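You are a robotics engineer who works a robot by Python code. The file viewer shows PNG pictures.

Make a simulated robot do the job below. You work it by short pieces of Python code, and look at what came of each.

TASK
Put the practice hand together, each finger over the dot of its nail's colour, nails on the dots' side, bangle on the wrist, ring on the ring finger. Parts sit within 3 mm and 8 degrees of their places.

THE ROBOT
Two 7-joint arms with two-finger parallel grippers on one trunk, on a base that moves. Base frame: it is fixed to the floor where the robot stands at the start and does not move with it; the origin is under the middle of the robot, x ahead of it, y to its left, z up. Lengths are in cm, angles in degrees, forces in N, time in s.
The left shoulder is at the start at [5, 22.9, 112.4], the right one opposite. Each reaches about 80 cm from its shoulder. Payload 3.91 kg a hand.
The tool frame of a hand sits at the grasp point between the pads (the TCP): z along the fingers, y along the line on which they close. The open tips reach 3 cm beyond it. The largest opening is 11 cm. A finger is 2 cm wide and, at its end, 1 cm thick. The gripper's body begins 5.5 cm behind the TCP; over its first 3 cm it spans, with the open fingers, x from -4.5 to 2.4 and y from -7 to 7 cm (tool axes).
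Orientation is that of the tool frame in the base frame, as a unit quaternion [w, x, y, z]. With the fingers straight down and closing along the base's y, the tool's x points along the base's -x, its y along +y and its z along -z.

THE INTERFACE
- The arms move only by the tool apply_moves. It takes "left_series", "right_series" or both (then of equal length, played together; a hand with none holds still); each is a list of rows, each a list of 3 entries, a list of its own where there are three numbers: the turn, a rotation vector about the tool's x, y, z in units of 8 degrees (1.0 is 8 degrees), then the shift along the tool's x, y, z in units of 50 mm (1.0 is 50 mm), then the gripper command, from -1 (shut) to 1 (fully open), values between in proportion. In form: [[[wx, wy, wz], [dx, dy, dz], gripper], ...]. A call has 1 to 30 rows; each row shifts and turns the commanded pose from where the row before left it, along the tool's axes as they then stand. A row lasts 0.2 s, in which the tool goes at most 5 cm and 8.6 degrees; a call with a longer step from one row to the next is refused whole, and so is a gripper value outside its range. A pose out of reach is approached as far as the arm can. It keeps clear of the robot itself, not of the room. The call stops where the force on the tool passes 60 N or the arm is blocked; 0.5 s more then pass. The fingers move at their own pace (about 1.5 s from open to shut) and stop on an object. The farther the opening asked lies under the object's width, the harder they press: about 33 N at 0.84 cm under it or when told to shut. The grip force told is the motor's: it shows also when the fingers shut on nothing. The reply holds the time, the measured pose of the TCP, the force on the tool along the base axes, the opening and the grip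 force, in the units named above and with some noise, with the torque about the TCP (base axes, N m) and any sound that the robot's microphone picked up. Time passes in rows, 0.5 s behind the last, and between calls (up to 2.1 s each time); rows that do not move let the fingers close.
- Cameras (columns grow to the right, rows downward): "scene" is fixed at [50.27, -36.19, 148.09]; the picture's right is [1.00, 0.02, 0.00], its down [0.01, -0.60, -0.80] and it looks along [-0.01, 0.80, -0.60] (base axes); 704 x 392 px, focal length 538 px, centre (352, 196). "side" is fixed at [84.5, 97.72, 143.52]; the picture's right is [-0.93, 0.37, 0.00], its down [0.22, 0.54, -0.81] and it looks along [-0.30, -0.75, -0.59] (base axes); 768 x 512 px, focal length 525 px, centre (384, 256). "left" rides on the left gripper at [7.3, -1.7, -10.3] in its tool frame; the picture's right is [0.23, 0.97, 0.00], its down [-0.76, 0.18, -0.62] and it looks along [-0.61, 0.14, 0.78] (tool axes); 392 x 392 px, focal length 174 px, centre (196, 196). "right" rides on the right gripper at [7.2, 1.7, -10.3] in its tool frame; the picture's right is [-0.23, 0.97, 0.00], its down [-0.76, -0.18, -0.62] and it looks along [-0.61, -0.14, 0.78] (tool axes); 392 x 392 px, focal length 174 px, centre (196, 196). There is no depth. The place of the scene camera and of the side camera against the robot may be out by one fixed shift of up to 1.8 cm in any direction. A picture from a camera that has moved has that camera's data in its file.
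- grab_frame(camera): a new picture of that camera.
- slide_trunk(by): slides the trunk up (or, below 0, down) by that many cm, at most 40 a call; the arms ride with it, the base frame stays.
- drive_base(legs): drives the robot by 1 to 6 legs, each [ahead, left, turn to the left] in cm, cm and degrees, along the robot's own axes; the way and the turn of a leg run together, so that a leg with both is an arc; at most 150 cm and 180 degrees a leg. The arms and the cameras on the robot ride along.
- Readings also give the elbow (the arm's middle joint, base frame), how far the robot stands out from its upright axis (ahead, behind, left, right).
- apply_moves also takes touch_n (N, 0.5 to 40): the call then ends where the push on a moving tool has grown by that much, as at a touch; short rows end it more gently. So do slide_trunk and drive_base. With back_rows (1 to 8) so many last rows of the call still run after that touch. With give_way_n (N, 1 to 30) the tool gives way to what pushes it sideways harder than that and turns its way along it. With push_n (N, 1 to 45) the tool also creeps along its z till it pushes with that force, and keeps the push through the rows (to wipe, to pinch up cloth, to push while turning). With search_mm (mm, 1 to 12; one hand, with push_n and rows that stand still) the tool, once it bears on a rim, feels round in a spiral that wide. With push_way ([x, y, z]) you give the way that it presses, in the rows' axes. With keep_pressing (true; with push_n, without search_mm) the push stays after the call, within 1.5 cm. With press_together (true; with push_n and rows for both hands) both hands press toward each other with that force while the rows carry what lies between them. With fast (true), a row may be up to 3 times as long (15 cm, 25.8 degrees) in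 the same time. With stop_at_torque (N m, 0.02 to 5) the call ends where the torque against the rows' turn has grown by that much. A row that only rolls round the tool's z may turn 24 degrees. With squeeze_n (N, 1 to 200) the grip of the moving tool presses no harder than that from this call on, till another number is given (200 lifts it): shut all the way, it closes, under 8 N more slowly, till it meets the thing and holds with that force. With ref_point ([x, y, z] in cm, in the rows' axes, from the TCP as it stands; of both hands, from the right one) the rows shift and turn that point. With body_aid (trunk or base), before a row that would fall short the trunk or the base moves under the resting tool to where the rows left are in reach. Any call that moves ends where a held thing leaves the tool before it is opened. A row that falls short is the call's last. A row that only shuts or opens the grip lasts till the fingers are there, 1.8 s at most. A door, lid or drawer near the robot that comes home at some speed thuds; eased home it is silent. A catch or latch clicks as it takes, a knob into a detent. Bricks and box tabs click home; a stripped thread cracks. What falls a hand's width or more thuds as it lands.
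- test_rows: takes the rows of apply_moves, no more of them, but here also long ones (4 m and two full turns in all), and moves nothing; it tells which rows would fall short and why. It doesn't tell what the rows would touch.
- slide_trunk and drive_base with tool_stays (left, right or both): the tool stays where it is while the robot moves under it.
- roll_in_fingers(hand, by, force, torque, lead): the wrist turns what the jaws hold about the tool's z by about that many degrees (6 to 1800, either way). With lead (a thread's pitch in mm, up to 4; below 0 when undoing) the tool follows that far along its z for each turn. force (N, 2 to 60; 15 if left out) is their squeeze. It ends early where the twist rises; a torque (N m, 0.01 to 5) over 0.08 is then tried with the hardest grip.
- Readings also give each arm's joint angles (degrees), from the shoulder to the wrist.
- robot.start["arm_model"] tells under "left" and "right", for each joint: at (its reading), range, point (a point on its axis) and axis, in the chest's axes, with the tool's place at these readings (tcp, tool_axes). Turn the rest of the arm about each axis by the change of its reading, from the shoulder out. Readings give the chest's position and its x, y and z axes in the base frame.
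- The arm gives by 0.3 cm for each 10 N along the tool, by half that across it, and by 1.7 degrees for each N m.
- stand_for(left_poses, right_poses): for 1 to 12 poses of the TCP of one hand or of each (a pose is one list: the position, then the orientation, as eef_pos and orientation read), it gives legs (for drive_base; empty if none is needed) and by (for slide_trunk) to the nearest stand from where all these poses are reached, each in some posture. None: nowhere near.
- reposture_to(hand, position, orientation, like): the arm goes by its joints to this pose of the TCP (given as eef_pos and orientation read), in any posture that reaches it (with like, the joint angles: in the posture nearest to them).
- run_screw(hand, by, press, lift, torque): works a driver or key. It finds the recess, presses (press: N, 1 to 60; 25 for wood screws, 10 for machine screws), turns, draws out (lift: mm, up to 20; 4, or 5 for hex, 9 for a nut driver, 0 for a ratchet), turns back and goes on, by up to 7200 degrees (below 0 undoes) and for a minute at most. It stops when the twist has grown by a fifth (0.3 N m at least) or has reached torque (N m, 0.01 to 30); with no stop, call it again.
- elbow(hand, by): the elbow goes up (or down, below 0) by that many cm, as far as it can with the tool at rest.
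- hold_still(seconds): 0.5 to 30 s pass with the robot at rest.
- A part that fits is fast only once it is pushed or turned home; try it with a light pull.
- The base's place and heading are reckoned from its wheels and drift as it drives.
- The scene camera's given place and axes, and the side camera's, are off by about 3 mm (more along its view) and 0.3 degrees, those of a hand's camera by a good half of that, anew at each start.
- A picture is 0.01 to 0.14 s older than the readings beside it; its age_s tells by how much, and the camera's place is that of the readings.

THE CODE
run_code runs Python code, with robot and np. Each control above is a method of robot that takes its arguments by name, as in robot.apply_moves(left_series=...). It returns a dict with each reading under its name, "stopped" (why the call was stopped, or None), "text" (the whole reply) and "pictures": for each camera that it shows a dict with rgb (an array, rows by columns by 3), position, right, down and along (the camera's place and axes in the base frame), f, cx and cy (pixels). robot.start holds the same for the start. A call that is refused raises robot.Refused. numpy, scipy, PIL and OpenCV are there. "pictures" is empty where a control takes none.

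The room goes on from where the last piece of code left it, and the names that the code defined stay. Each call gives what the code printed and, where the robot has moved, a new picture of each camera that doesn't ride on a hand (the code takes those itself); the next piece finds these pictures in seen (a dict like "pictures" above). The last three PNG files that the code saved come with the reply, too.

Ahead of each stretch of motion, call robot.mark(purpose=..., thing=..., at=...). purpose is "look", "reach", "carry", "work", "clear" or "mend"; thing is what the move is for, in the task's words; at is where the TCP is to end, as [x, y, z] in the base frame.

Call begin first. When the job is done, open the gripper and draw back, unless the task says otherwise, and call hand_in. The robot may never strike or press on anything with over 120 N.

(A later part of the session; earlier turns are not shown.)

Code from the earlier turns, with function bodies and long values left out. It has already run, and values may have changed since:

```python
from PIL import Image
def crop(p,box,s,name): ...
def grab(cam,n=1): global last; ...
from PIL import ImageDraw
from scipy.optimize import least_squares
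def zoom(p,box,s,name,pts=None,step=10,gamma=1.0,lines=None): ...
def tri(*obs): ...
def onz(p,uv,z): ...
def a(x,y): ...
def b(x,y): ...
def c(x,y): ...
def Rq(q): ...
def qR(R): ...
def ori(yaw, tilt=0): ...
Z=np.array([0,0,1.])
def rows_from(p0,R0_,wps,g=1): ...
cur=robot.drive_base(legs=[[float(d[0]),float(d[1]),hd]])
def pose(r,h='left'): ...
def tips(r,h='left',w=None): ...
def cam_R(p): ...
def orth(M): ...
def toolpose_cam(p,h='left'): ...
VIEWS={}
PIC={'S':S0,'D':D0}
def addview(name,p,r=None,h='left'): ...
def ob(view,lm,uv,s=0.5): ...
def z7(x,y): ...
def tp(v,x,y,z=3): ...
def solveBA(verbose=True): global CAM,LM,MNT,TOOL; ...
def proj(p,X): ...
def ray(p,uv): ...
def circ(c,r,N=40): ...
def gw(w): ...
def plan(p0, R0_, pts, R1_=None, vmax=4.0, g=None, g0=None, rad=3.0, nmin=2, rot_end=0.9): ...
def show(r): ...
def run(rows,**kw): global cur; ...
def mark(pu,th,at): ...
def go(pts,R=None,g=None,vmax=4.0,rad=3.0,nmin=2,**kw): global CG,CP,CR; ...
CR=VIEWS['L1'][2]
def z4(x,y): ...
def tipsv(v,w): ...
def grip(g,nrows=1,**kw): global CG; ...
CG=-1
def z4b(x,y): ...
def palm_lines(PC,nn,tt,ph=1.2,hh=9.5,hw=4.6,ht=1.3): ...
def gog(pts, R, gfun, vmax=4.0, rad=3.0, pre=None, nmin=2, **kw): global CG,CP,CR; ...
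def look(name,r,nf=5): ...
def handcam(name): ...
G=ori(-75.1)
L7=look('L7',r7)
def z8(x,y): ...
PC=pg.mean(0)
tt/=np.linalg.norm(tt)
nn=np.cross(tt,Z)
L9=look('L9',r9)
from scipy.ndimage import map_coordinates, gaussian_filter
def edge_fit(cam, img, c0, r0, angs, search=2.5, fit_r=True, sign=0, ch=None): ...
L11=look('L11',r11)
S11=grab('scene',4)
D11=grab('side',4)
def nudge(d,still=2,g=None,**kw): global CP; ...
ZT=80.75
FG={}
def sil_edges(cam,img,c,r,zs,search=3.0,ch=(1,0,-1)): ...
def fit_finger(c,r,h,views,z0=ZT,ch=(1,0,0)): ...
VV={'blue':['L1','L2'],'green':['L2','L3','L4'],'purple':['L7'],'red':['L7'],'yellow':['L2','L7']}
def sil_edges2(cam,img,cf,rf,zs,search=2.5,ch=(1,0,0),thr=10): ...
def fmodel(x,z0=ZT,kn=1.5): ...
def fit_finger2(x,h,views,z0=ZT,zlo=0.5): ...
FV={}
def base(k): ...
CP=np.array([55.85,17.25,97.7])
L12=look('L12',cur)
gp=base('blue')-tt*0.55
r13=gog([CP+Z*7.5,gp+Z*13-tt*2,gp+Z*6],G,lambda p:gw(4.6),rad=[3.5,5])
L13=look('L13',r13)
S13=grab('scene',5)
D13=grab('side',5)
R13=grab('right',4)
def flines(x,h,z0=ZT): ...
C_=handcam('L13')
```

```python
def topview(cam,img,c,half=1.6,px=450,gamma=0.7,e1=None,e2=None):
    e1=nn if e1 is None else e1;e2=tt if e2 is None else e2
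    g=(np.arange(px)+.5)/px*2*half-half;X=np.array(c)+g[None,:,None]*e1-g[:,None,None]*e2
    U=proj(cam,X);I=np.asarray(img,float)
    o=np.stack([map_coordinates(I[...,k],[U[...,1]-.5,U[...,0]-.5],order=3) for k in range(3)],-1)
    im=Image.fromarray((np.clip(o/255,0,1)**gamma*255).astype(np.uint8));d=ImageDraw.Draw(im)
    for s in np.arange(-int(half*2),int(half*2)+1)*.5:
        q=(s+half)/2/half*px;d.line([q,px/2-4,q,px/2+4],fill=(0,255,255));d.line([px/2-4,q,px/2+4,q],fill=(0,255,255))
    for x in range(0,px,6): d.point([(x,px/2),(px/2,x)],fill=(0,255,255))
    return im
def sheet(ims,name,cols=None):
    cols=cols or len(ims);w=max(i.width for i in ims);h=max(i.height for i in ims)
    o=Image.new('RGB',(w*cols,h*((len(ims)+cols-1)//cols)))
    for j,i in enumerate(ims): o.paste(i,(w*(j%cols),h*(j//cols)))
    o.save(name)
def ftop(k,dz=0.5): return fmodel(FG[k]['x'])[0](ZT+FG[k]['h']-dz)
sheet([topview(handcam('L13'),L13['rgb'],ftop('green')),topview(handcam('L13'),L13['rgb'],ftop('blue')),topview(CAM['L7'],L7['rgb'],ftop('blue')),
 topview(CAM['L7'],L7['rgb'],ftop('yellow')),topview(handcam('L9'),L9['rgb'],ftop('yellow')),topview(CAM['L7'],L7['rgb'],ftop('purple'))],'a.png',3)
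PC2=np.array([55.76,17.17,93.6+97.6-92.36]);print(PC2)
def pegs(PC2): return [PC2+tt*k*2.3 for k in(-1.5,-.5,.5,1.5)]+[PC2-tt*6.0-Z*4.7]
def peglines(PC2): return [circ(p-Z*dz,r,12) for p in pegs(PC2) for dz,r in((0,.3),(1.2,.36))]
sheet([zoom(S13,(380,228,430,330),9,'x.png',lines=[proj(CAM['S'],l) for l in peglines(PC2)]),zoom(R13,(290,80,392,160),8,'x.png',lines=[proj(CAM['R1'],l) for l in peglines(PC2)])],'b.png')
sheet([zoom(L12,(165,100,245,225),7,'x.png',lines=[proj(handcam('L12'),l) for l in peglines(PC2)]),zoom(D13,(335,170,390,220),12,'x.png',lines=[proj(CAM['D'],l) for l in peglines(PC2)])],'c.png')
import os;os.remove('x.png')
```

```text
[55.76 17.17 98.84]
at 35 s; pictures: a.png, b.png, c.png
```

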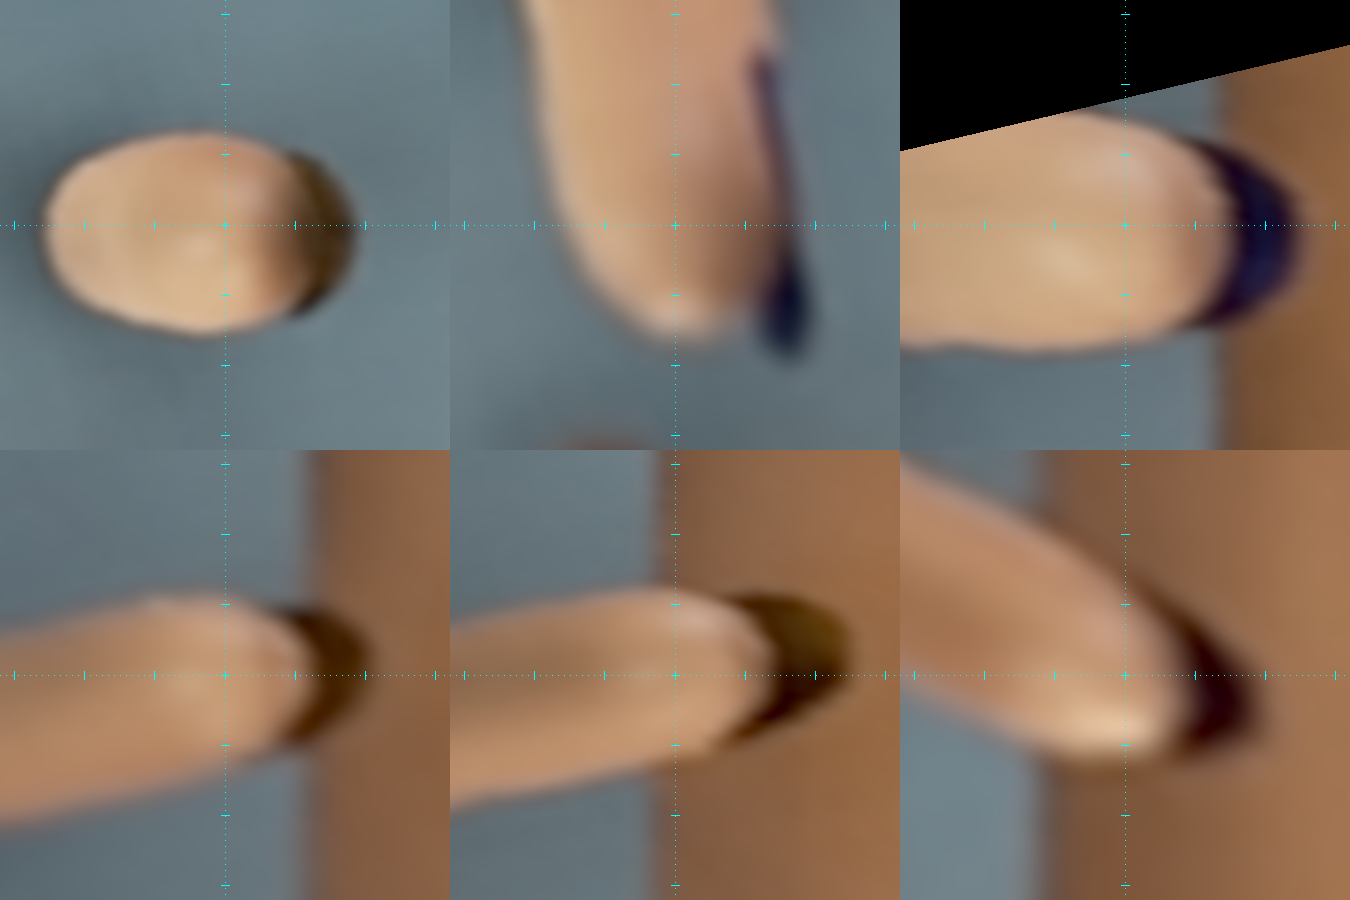

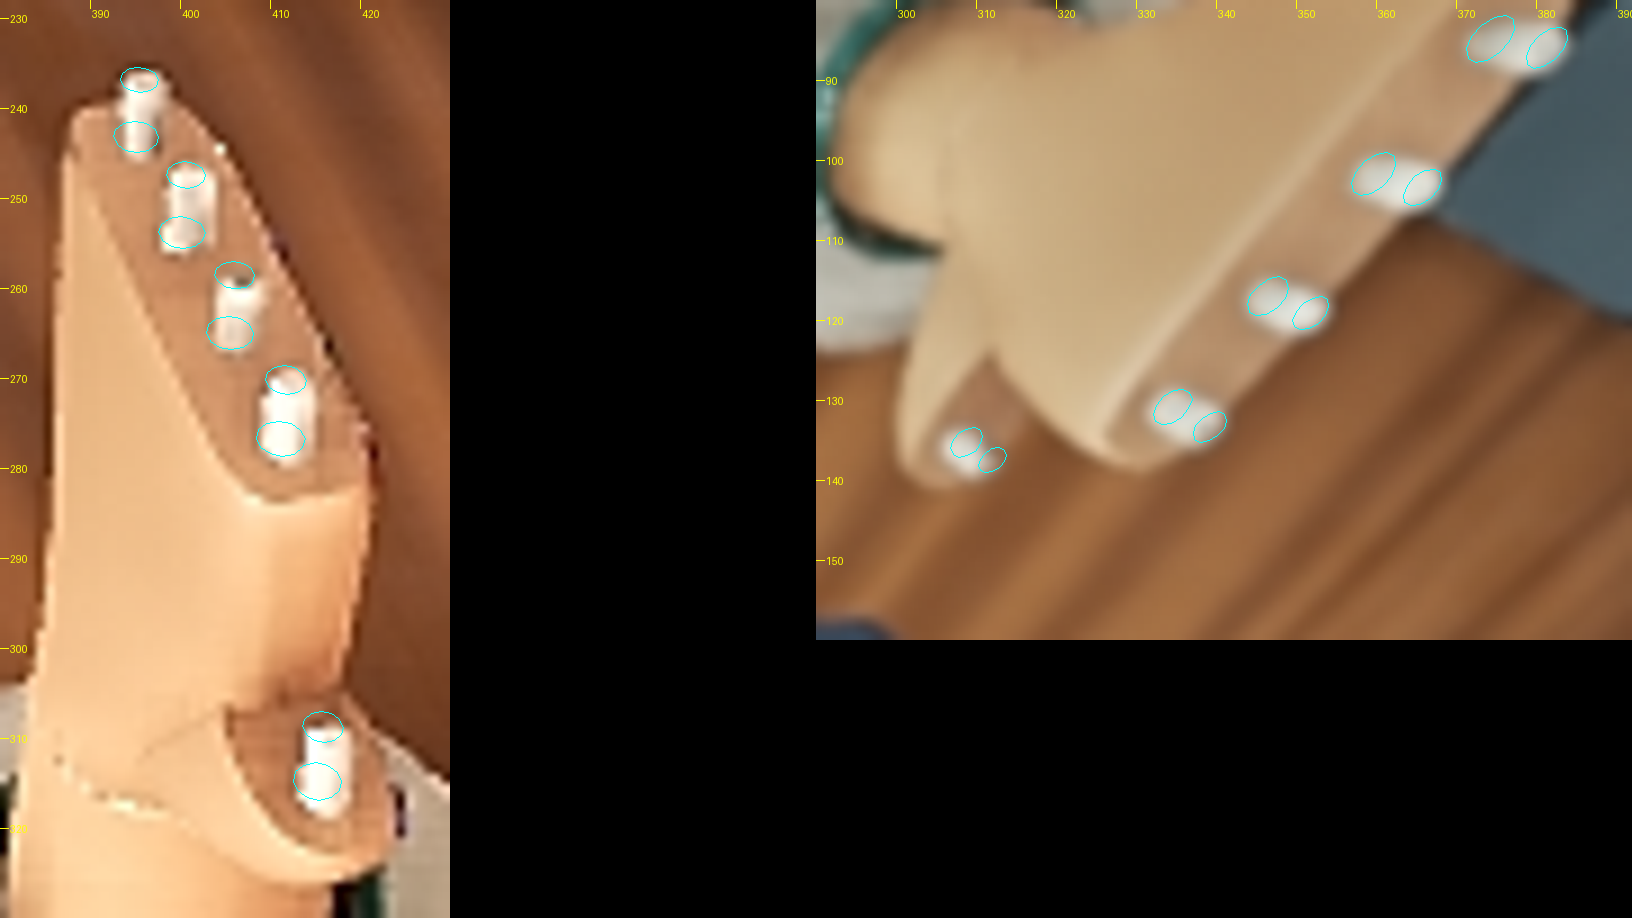

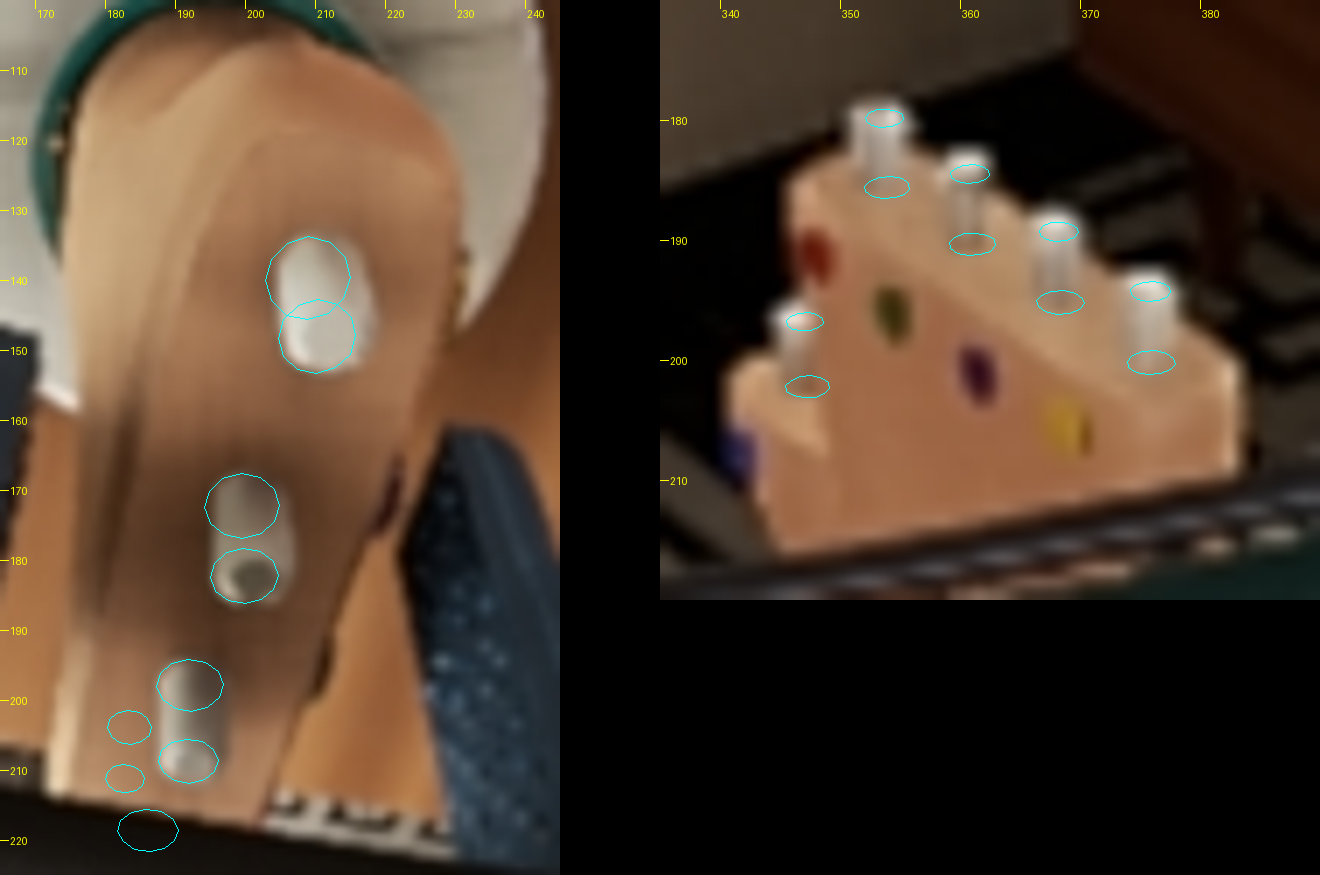

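```python
CP=VIEWS['L13'][1].copy()
gp=np.array([80.80,50.83,86.45])
mark('reach','thumb (blue nail)',gp)
r14=go([gp],G,gw(3.6),vmax=2.5)
L14=look('L14',r14)
r15=grip(-1,squeeze_n=20)
L15=look('L15',r15)
sheet([zoom(PIC[v],(160,125,240,215),9,'a.png',gamma=0.8,lines=[proj(handcam(v),l) for l in flines(FG['blue']['x'],FG['blue']['h'])]) for v in('L14','L15')],'a.png')
```

```text
t 36.1 pos [80.97 51.   86.34] yaw -75.21 lean [0. 0.] F [-0.7, 0.1, 0.7] T [-0.02, 0.0, 0.04] w 3.6 gf 0.1 stopped None
   J [54.9, 93.4, -72.7, 63.0, 100.0, -75.2, -65.2] chest [12.29, 17.13, 112.33]
   >> left joints allow a turn about the tool's z of: [100.0, -230.0]
   meas-cmd [ 0.17  0.17 -0.11]
   cam says [80.9  50.92 86.48]
t 37.0 pos [80.96 50.99 86.32] yaw -75.21 lean [0. 0.] F [-0.9, -0.1, -0.7] T [0.03, 0.06, 0.0] w 1.82 gf 14.1 stopped None
   J [54.9, 93.4, -72.7, 63.0, 100.0, -75.1, -65.2] chest [12.29, 17.13, 112.33]
   >> left_mean force: [-0.14, 0.12, 0.23]
   >> left joints allow a turn about the tool's z of: [100.0, -230.0]
   cam says [80.89 50.89 86.45]
at 37 s; pictures: scene, side, a.png
```

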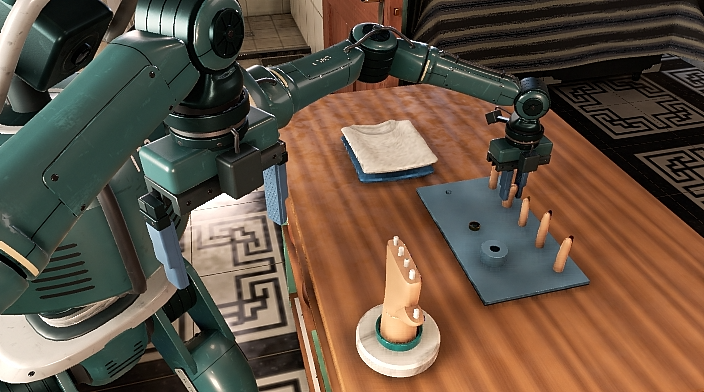

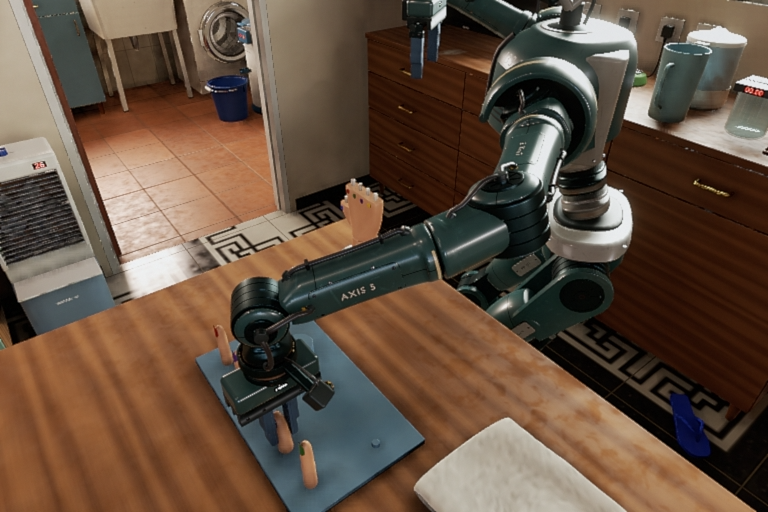

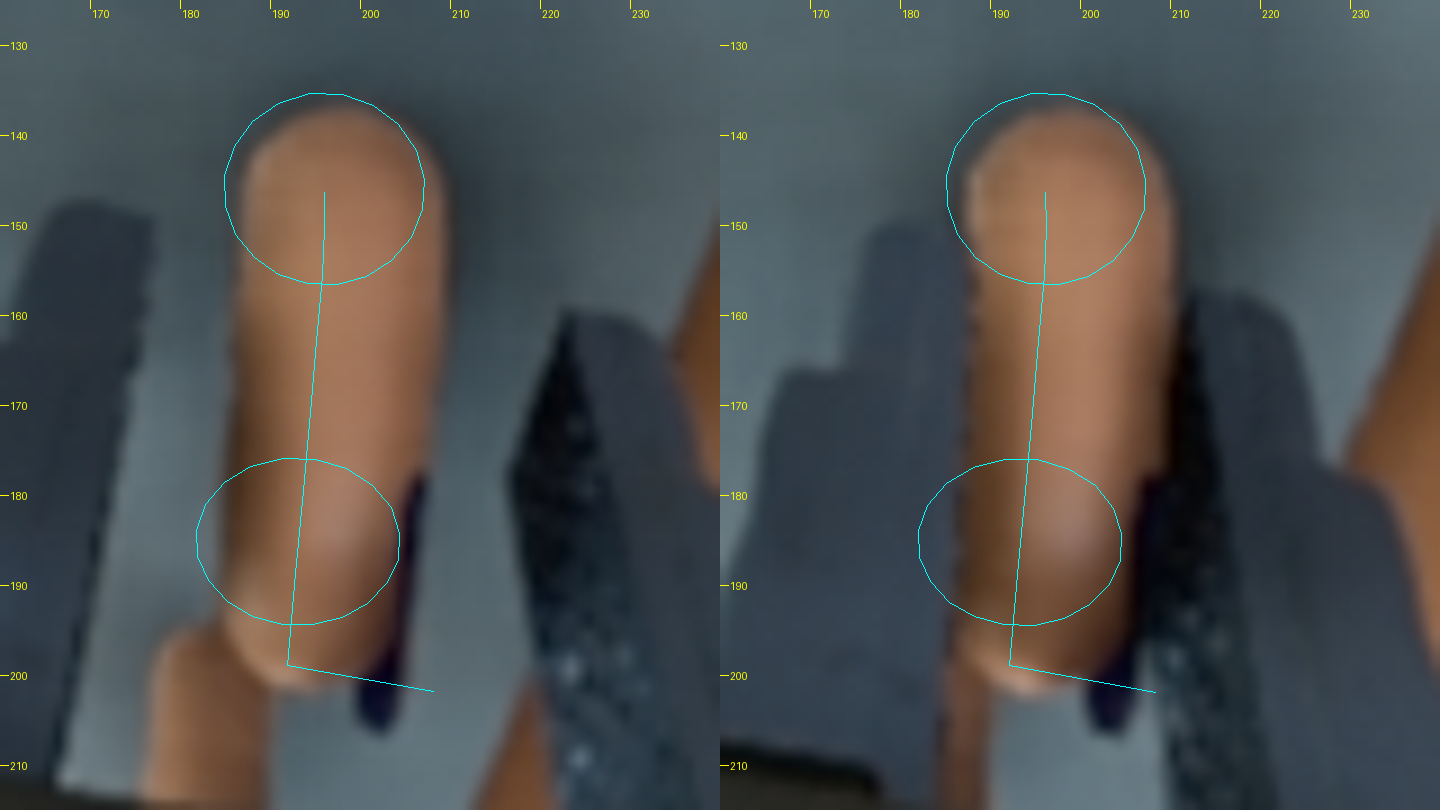

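```python
def toolcam():
    m=MNT['left'];M=m[1];return dict(position=m[0],right=M[:,0],down=M[:,1],along=M[:,2],f=m[2],k1=m[3],cx=196.,cy=196.)
TC=toolcam()
bt=onz(TC,(198.9,147.6),5.65);print('thumb base in tool',bt)
CP=gp.copy()
TP=PC2-tt*6.15-Z*4.7+nn*0.05
hv=TP-G.apply(bt)+Z*0.9;print(hv)
mark('carry','thumb (blue nail)',hv-Z*2.1)
r=go([CP+Z*2.0],G,-1,vmax=1.0,touch_n=10)
if not r['stopped']:
    r16=go([CP+Z*8,hv+nn*9+Z*1.5+tt*0.5,hv],G,-1,rad=[4,7],vmax=3.8)
    L16=look('L16',r16);S16=grab('scene',5);D16=grab('side',5);R16=grab('right',4)
    zoom(L16,(150,100,250,215),8,'a.png',gamma=0.8,lines=[proj(handcam('L16'),l) for l in peglines(PC2)])
    sheet([zoom(S16,(390,265,450,335),11,'b.png',lines=[proj(CAM['S'],[TP,TP+Z*5])]),zoom(D16,(320,160,375,220),12,'b.png',lines=[proj(CAM['D'],[TP,TP+Z*5])])],'b.png')
    zoom(R16,(290,110,360,170),13,'c.png',lines=[proj(CAM['R1'],[TP,TP+Z*5])])
```

```text
thumb base in tool [0.44 0.07 5.65]
[ 57.42  10.79 100.69]
t 38.2 pos [80.81 51.03 88.41] yaw -75.05 lean [ 0.09 -0.07] F [0.9, -0.3, 0.3] T [0.0, 0.01, 0.0] w 1.82 gf 19.5 stopped None
   J [56.1, 94.5, -70.4, 63.9, 98.6, -78.4, -64.7] chest [12.29, 17.13, 112.33]
   >> left joints allow a turn about the tool's z of: [100.0, -230.0]
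   meas-cmd [ 0.01  0.2  -0.04]
t 42.0 pos [ 57.51  10.99 100.46] yaw -75.05 lean [ 0.09 -0.07] F [-0.3, 0.7, -0.6] T [0.0, -0.02, 0.01] w 1.82 gf 19.2 stopped None
   J [81.1, 60.3, -64.8, 120.1, 95.0, -107.3, 25.8] chest [12.25, 17.2, 112.19]
   >> left joints allow a turn about the tool's z of: [190.0, -140.0]
   meas-cmd [ 0.09  0.2  -0.23]
   cam says [ 57.44  10.79 100.49]
at 42 s; pictures: scene, side, a.png, b.png, c.png
```

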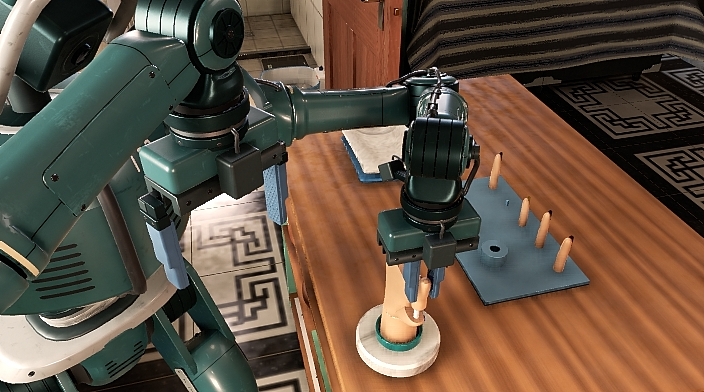

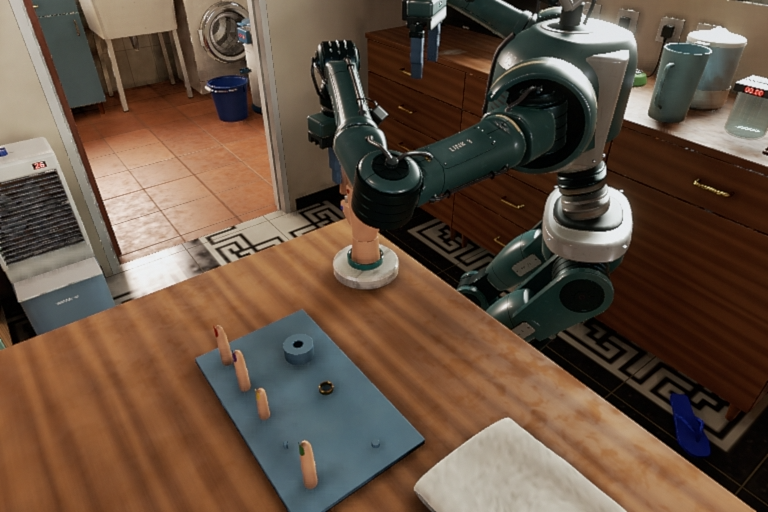

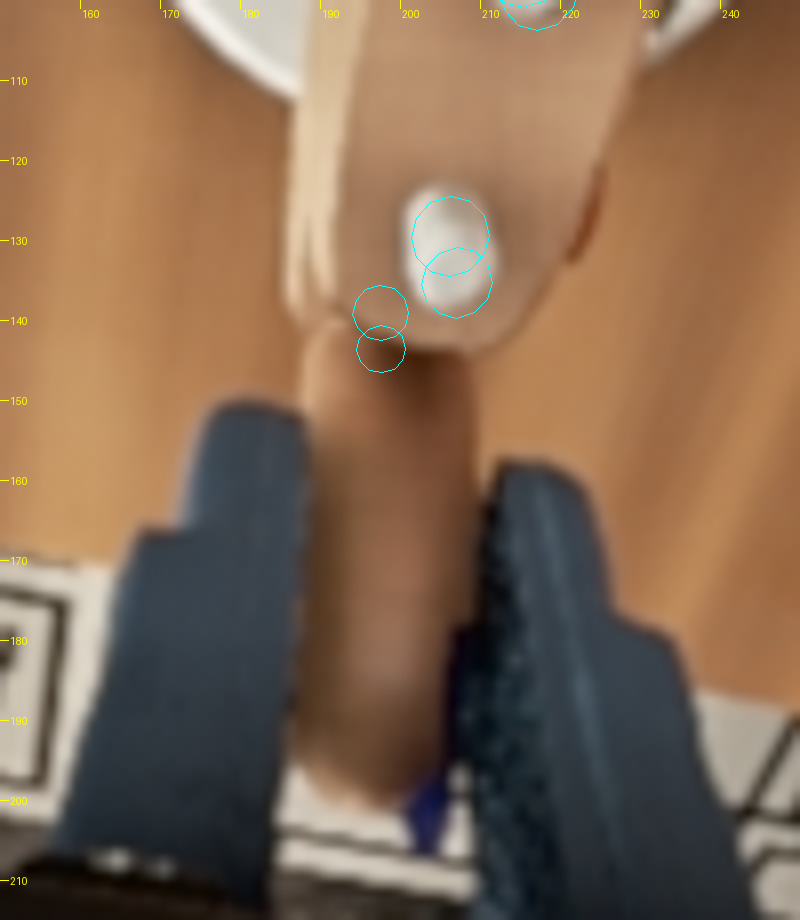

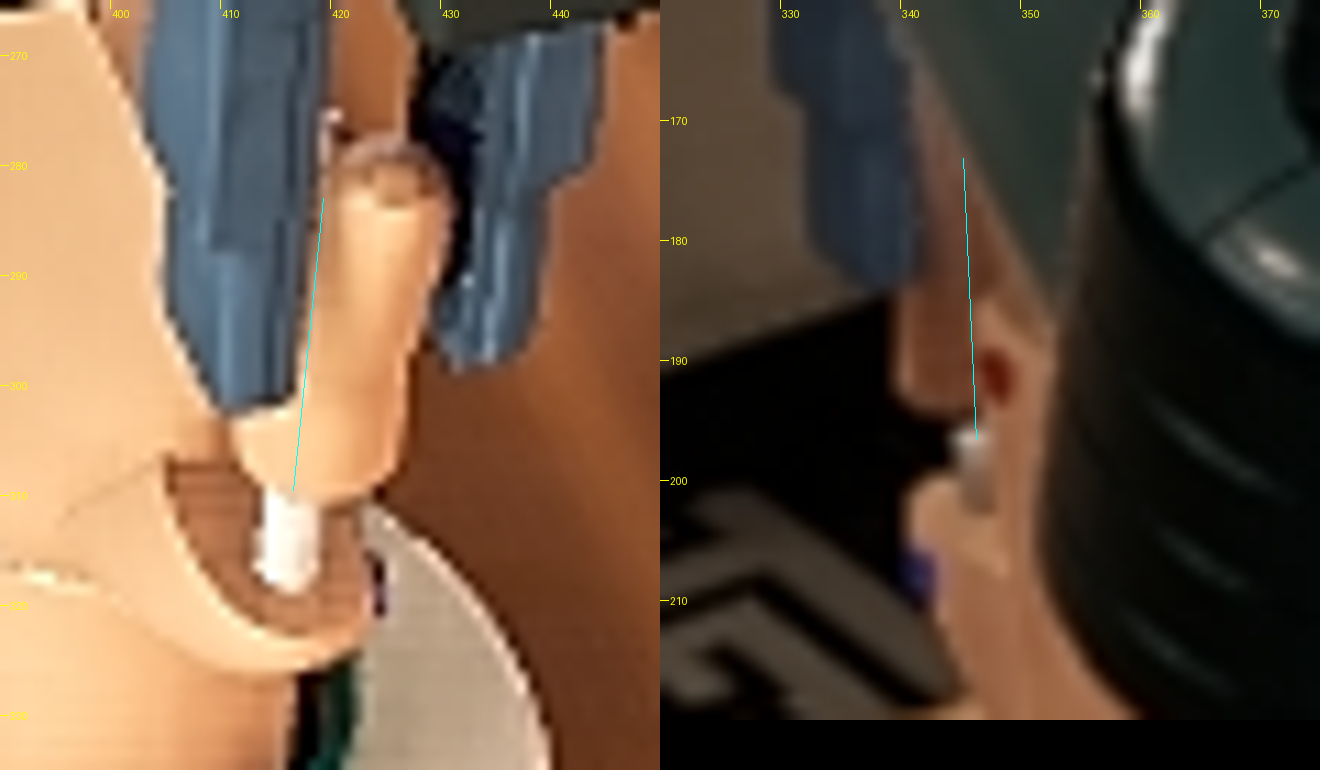

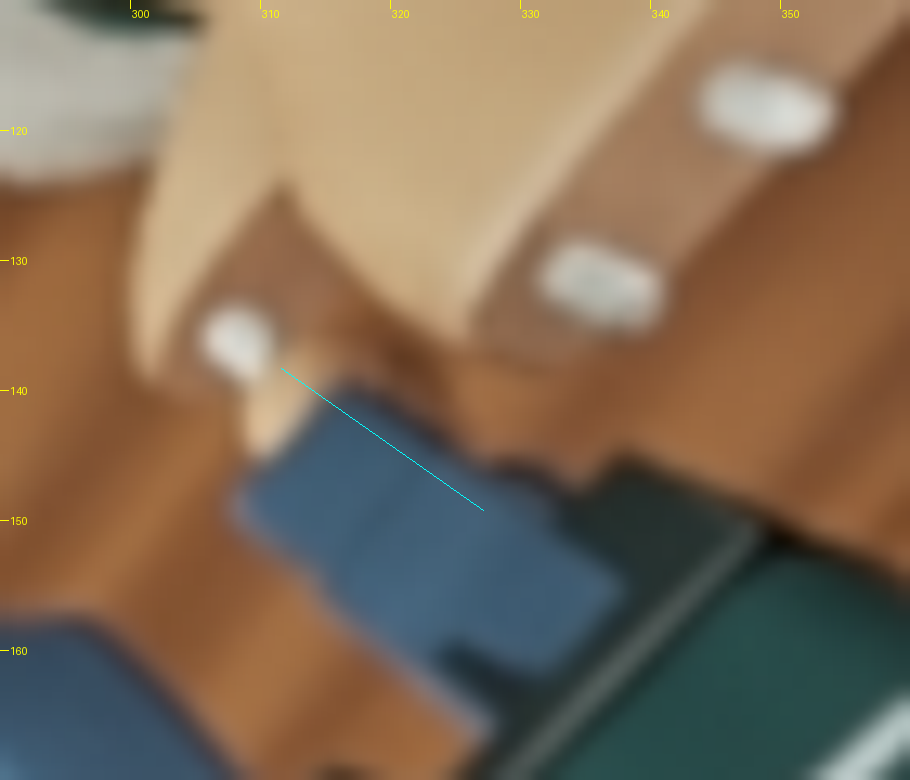

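```python
from scipy.ndimage import label
def peg_blobs(img,uvs,rad=11,thr=None):
    I=np.asarray(img,float);out=[]
    W=I[...,2]/(I[...,0]+5)   # white against skin
    for uv in uvs:
        g=np.arange(-rad,rad+.01,.25);U,V=np.meshgrid(uv[0]+g,uv[1]+g)
        B=map_coordinates(I[...,2],[V-.5,U-.5],order=1,mode='nearest');Rr=map_coordinates(I[...,0],[V-.5,U-.5],order=1,mode='nearest')
        w=B/(Rr+5);m=len(g)//2;hi=np.median(w[m-6:m+6,m-6:m+6]);lo=np.percentile(w,25)
        lab,_=label(w>(hi+lo)/2);M_=lab==lab[m,m]
        out.append((U[M_].mean(),V[M_].mean(),M_.sum()/16))
    return np.array(out)
def pegs_in_tool(v,idx,PCx=None):
    C_=handcam(v);P_=np.array(pegs(PC2 if PCx is None else PCx))[idx]-Z*0.55
    bl=peg_blobs(PIC[v]['rgb'],proj(C_,P_),13)
    X=np.array([onz(C_,b_[:2],p[2]) for b_,p in zip(bl,P_)]);_,q,Q=VIEWS[v]
    print(v,'blobs',bl.round(1).tolist());print('  minus model (n,t)',((X-P_)@np.array([nn,tt]).T).round(2).tolist(),'tool',Q.inv().apply(X-q).round(2).tolist())
    return Q.inv().apply(X-q)
pegs_in_tool('L12',[1,2,3]);X=pegs_in_tool('L16',[0,1,2]);pegs_in_tool('L7',[1,2,3],PC)
def both(cams_imgs,lines_f,boxes,name,s=12):
    sheet([zoom(p,b_,s,name,lines=[proj(C_,l) for l in lines_f]) for (C_,p),b_ in zip(cams_imgs,boxes)],name)
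TPs=onz(CAM['S'],(416.3,309.0),TP[2]);print(TPs,TP)
d_=nn*0.2-tt*0.05
both([(CAM['S'],S13),(CAM['S'],S16)],[circ(TPs,.33),circ(TPs-Z*1.25,.36),circ(TPs+Z*.8+d_,1.03)],[(398,285,438,330)]*2,'a.png',16)
zoom(L16,(150,0,280,215),5,'b.png',gamma=0.8)
```

```text
L12 blobs [[191.8, 203.7, 144.2], [200.8, 177.5, 193.9], [211.0, 143.9, 216.9]]
  minus model (n,t) [[-0.02, -0.01], [0.07, 0.02], [0.07, 0.03]] tool [[-1.25, -0.13, -0.65], [1.09, -0.04, -0.65], [3.4, -0.03, -0.65]]
L16 blobs [[205.7, 131.3, 140.4], [215.7, 94.8, 148.9], [229.4, 47.2, 229.4]]
  minus model (n,t) [[-0.09, 0.07], [-0.08, 0.08], [-0.04, 0.11]] tool [[3.13, -0.14, 2.18], [5.44, -0.12, 2.18], [7.77, -0.07, 2.17]]
L7 blobs [[195.7, 168.1, 79.9], [202.8, 146.1, 82.9], [209.8, 119.0, 103.6]]
  minus model (n,t) [[-0.03, -0.05], [0.08, -0.04], [0.04, 0.0]] tool [[-1.27, 0.16, 4.7], [1.04, 0.27, 4.71], [3.38, 0.25, 4.71]]
[57.34 11.32 94.14] [57.37 11.24 94.14]
at 42 s; pictures: a.png, b.png
```

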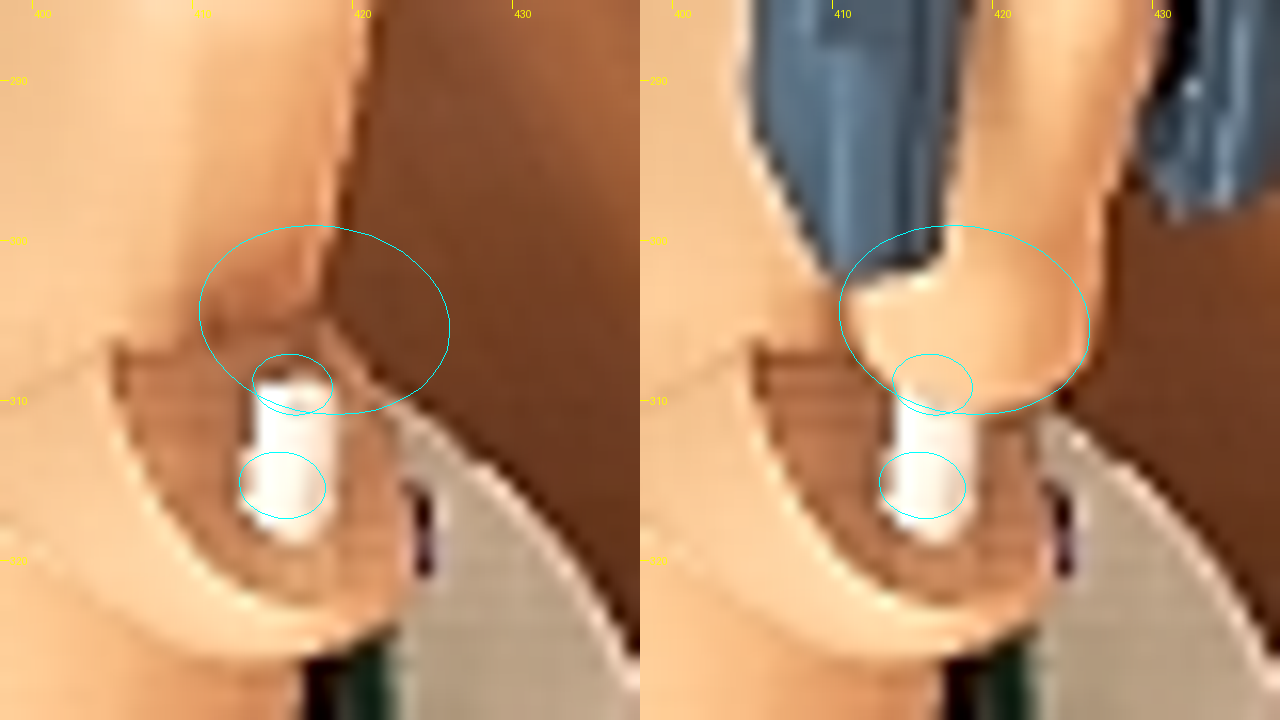

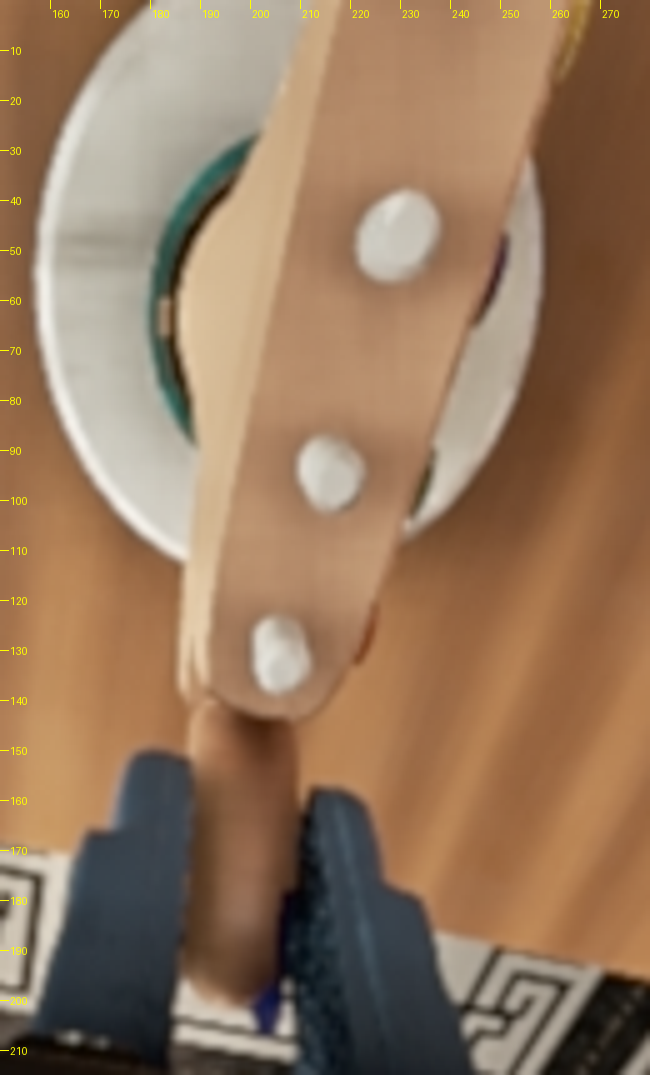

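```python
def insert(d,depth,thing,first=0.3,touch=6,step=0.3):
    global CP
    tg=CP+d-Z*depth
    mark('carry',thing,tg+Z*0.4)
    rows=[np.array(d)-Z*first];k=int(np.ceil((depth-first)/step));rows+=[-Z*(depth-first)/k]*k
    r=run([[[0,0,0],[float(x) for x in CR.inv().apply(v)/5],CG] for v in rows],touch_n=touch)
    z=(pose(r)[0][2]+toolpose_cam(grab('left'))[0][2])/2
    CP=np.array([tg[0],tg[1],z if r['stopped'] else tg[2]]);return r
CP=np.array([57.55,10.83,100.5])
r17=insert(-nn*0.24-tt*0.03,2.6,'thumb (blue nail)')
L17=look('L17',r17);S17=grab('scene',5);D17=grab('side',5)
sheet([zoom(S17,(390,265,450,335),11,'b.png'),zoom(D17,(320,160,375,220),12,'b.png')],'b.png');zoom(L17,(150,100,250,215),7,'a.png',gamma=0.8)
```

```text
t 44.6 pos [57.37 10.95 98.26] yaw -75.21 lean [ 0.09 -0.07] F [-0.7, 0.6, 0.0] T [0.01, -0.03, -0.01] w 1.82 gf 19.6 stopped stopped in row 9 (left hand): the force on the tool changed by as much as was asked; the commanded pose now lies on the row's line, as far along as the tool got
   J [78.3, 60.9, -66.0, 121.2, 92.2, -104.7, 25.6] chest [12.25, 17.19, 112.19]
   >> left joints allow a turn about the tool's z of: [190.0, -140.0]
   >> heard: snap
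   >> stopped in row 9 (left hand): the force on the tool changed by as much as was asked; the commanded pose now lies on the row's line, as far along as the tool got
   cam says [57.26 10.86 98.26]
at 45 s; pictures: scene, side, b.png, a.png
```

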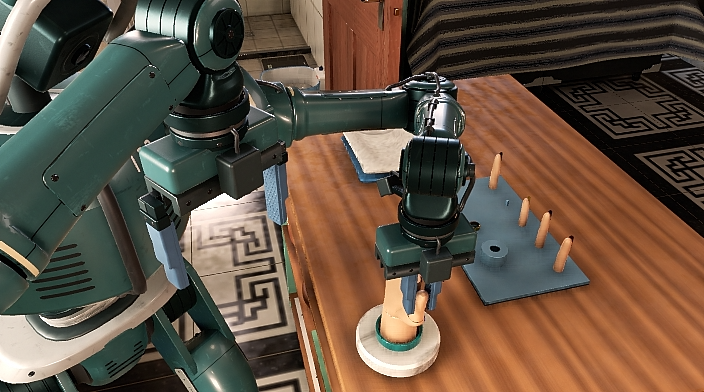

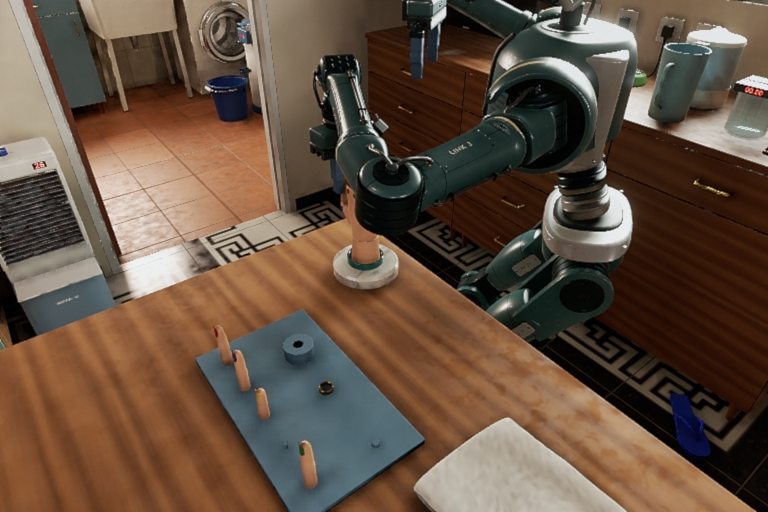

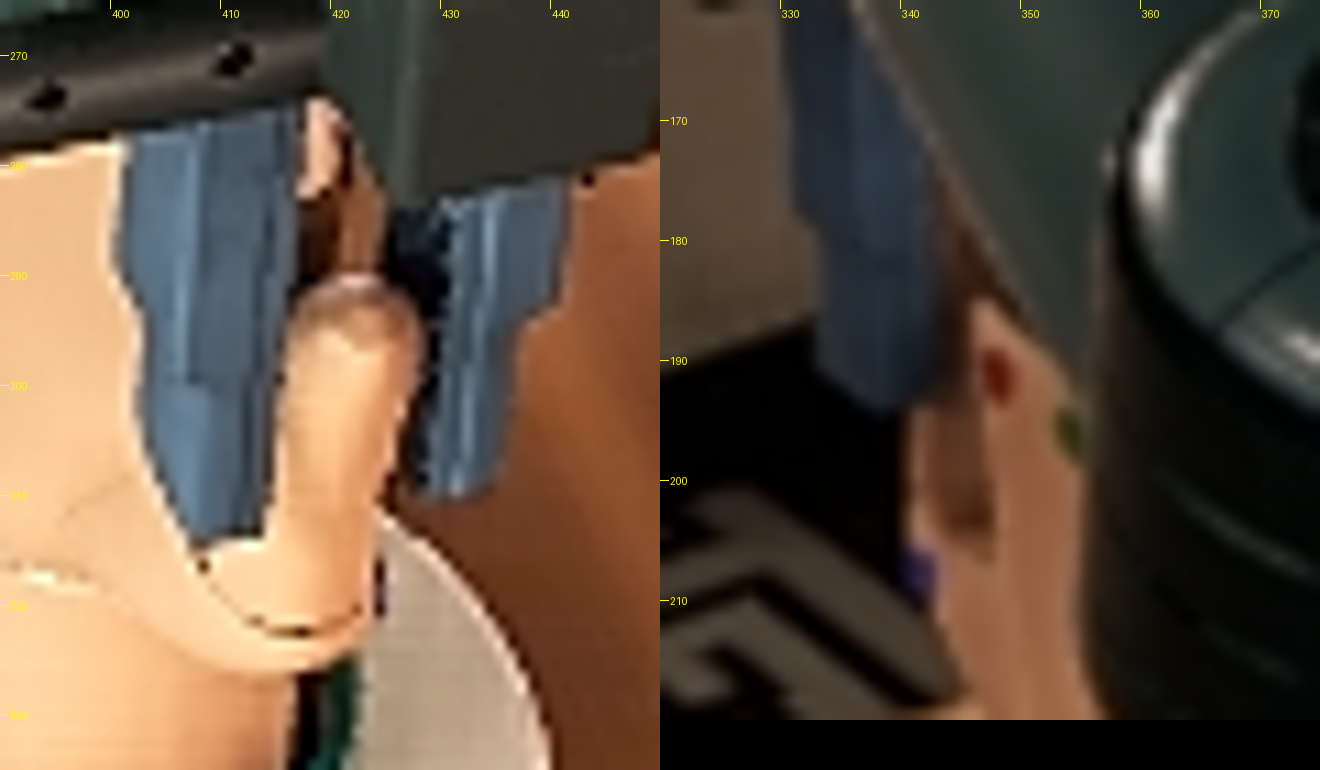

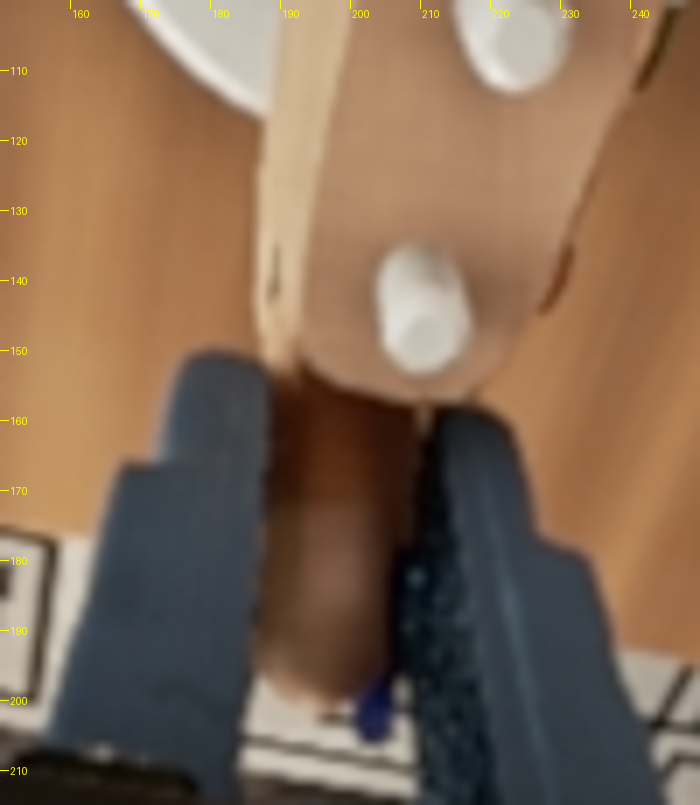

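```python
def pulltest(thing,d=0.17):
    mark('work',thing,CP);z0=pose(cur)[0][2];f0=cur['left_force'][2]
    r=nudge([0,0,d]);f=r['left_mean force'][2];print('   pull: dz',pose(r)[0][2]-z0,'Fz',f0,'->',f);return f<-1.8
def to_finger(k,thing,zup,dt=0.0,hov=7.5):
    mark('clear',thing[0],[CP[0],CP[1],zup])
    grip(gw(3.4))
    gp=base(k)+tt*dt+nn*0.05;gp[2]=86.45
    mark('reach',thing[1],gp)
    r=gog([[CP[0],CP[1],zup],gp+Z*(hov+5.5)-nn*1,gp+Z*hov],G,lambda p:gw(3.4),rad=[2.5,5])
    return gp,r
if pulltest('thumb (blue nail)'):
    gp,r18=to_finger('red',('thumb (blue nail)','index finger (red nail)'),106)
    L18=look('L18',r18);S18=grab('scene',5);D18=grab('side',5)
    sheet([zoom(L18,(165,100,235,180),9,'a.png',gamma=0.8,lines=[proj(handcam('L18'),l) for l in flines(FG['red']['x'],FG['red']['h'])]),topview(handcam('L18'),L18['rgb'],ftop('purple'),px=600)],'a.png')
    sheet([zoom(S18,(380,228,440,335),8,'b.png'),zoom(D18,(325,160,390,230),12,'b.png')],'b.png')
```

```text
t 45.2 pos [57.35 10.93 98.26] yaw -75.21 lean [0.14 0.18] F [1.8, 3.1, -1.6] T [0.02, -0.07, -0.01] w 1.82 gf 19.1 stopped None
   J [78.3, 60.7, -66.0, 121.3, 92.1, -104.9, 25.8] chest [12.29, 17.22, 112.19]
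   >> left_mean force: [2.22, 2.04, -2.16]
   >> left joints allow a turn about the tool's z of: [190.0, -140.0]
   pull: dz 0.0 Fz 0.0 -> -2.16
t 45.8 pos [57.4  10.86 98.33] yaw -75.30 lean [-0.09  0.07] F [0.0, 0.0, -0.5] T [0.0, 0.01, 0.02] w 3.39 gf 0.1 stopped None
   J [78.4, 60.7, -65.9, 121.1, 92.5, -104.9, 25.6] chest [12.25, 17.2, 112.19]
   >> left_mean force: [0.74, 0.65, -0.76]
   >> left joints allow a turn about the tool's z of: [190.0, -140.0]
t 49.2 pos [85.55 32.67 93.92] yaw -75.30 lean [-0.11  0.23] F [0.5, -0.7, -0.1] T [-0.01, 0.01, -0.02] w 3.39 gf 0.0 stopped None
   J [82.7, 72.8, -78.1, 61.2, 85.7, -93.4, -45.8] chest [12.33, 17.04, 112.42]
   >> left joints allow a turn about the tool's z of: [120.0, -210.0]
   meas-cmd [ 0.    0.19 -0.03] elbow [58.53, 45.66, 111.3]
   cam says [85.54 32.59 93.98]
at 49 s; pictures: scene, side, a.png, b.png
```

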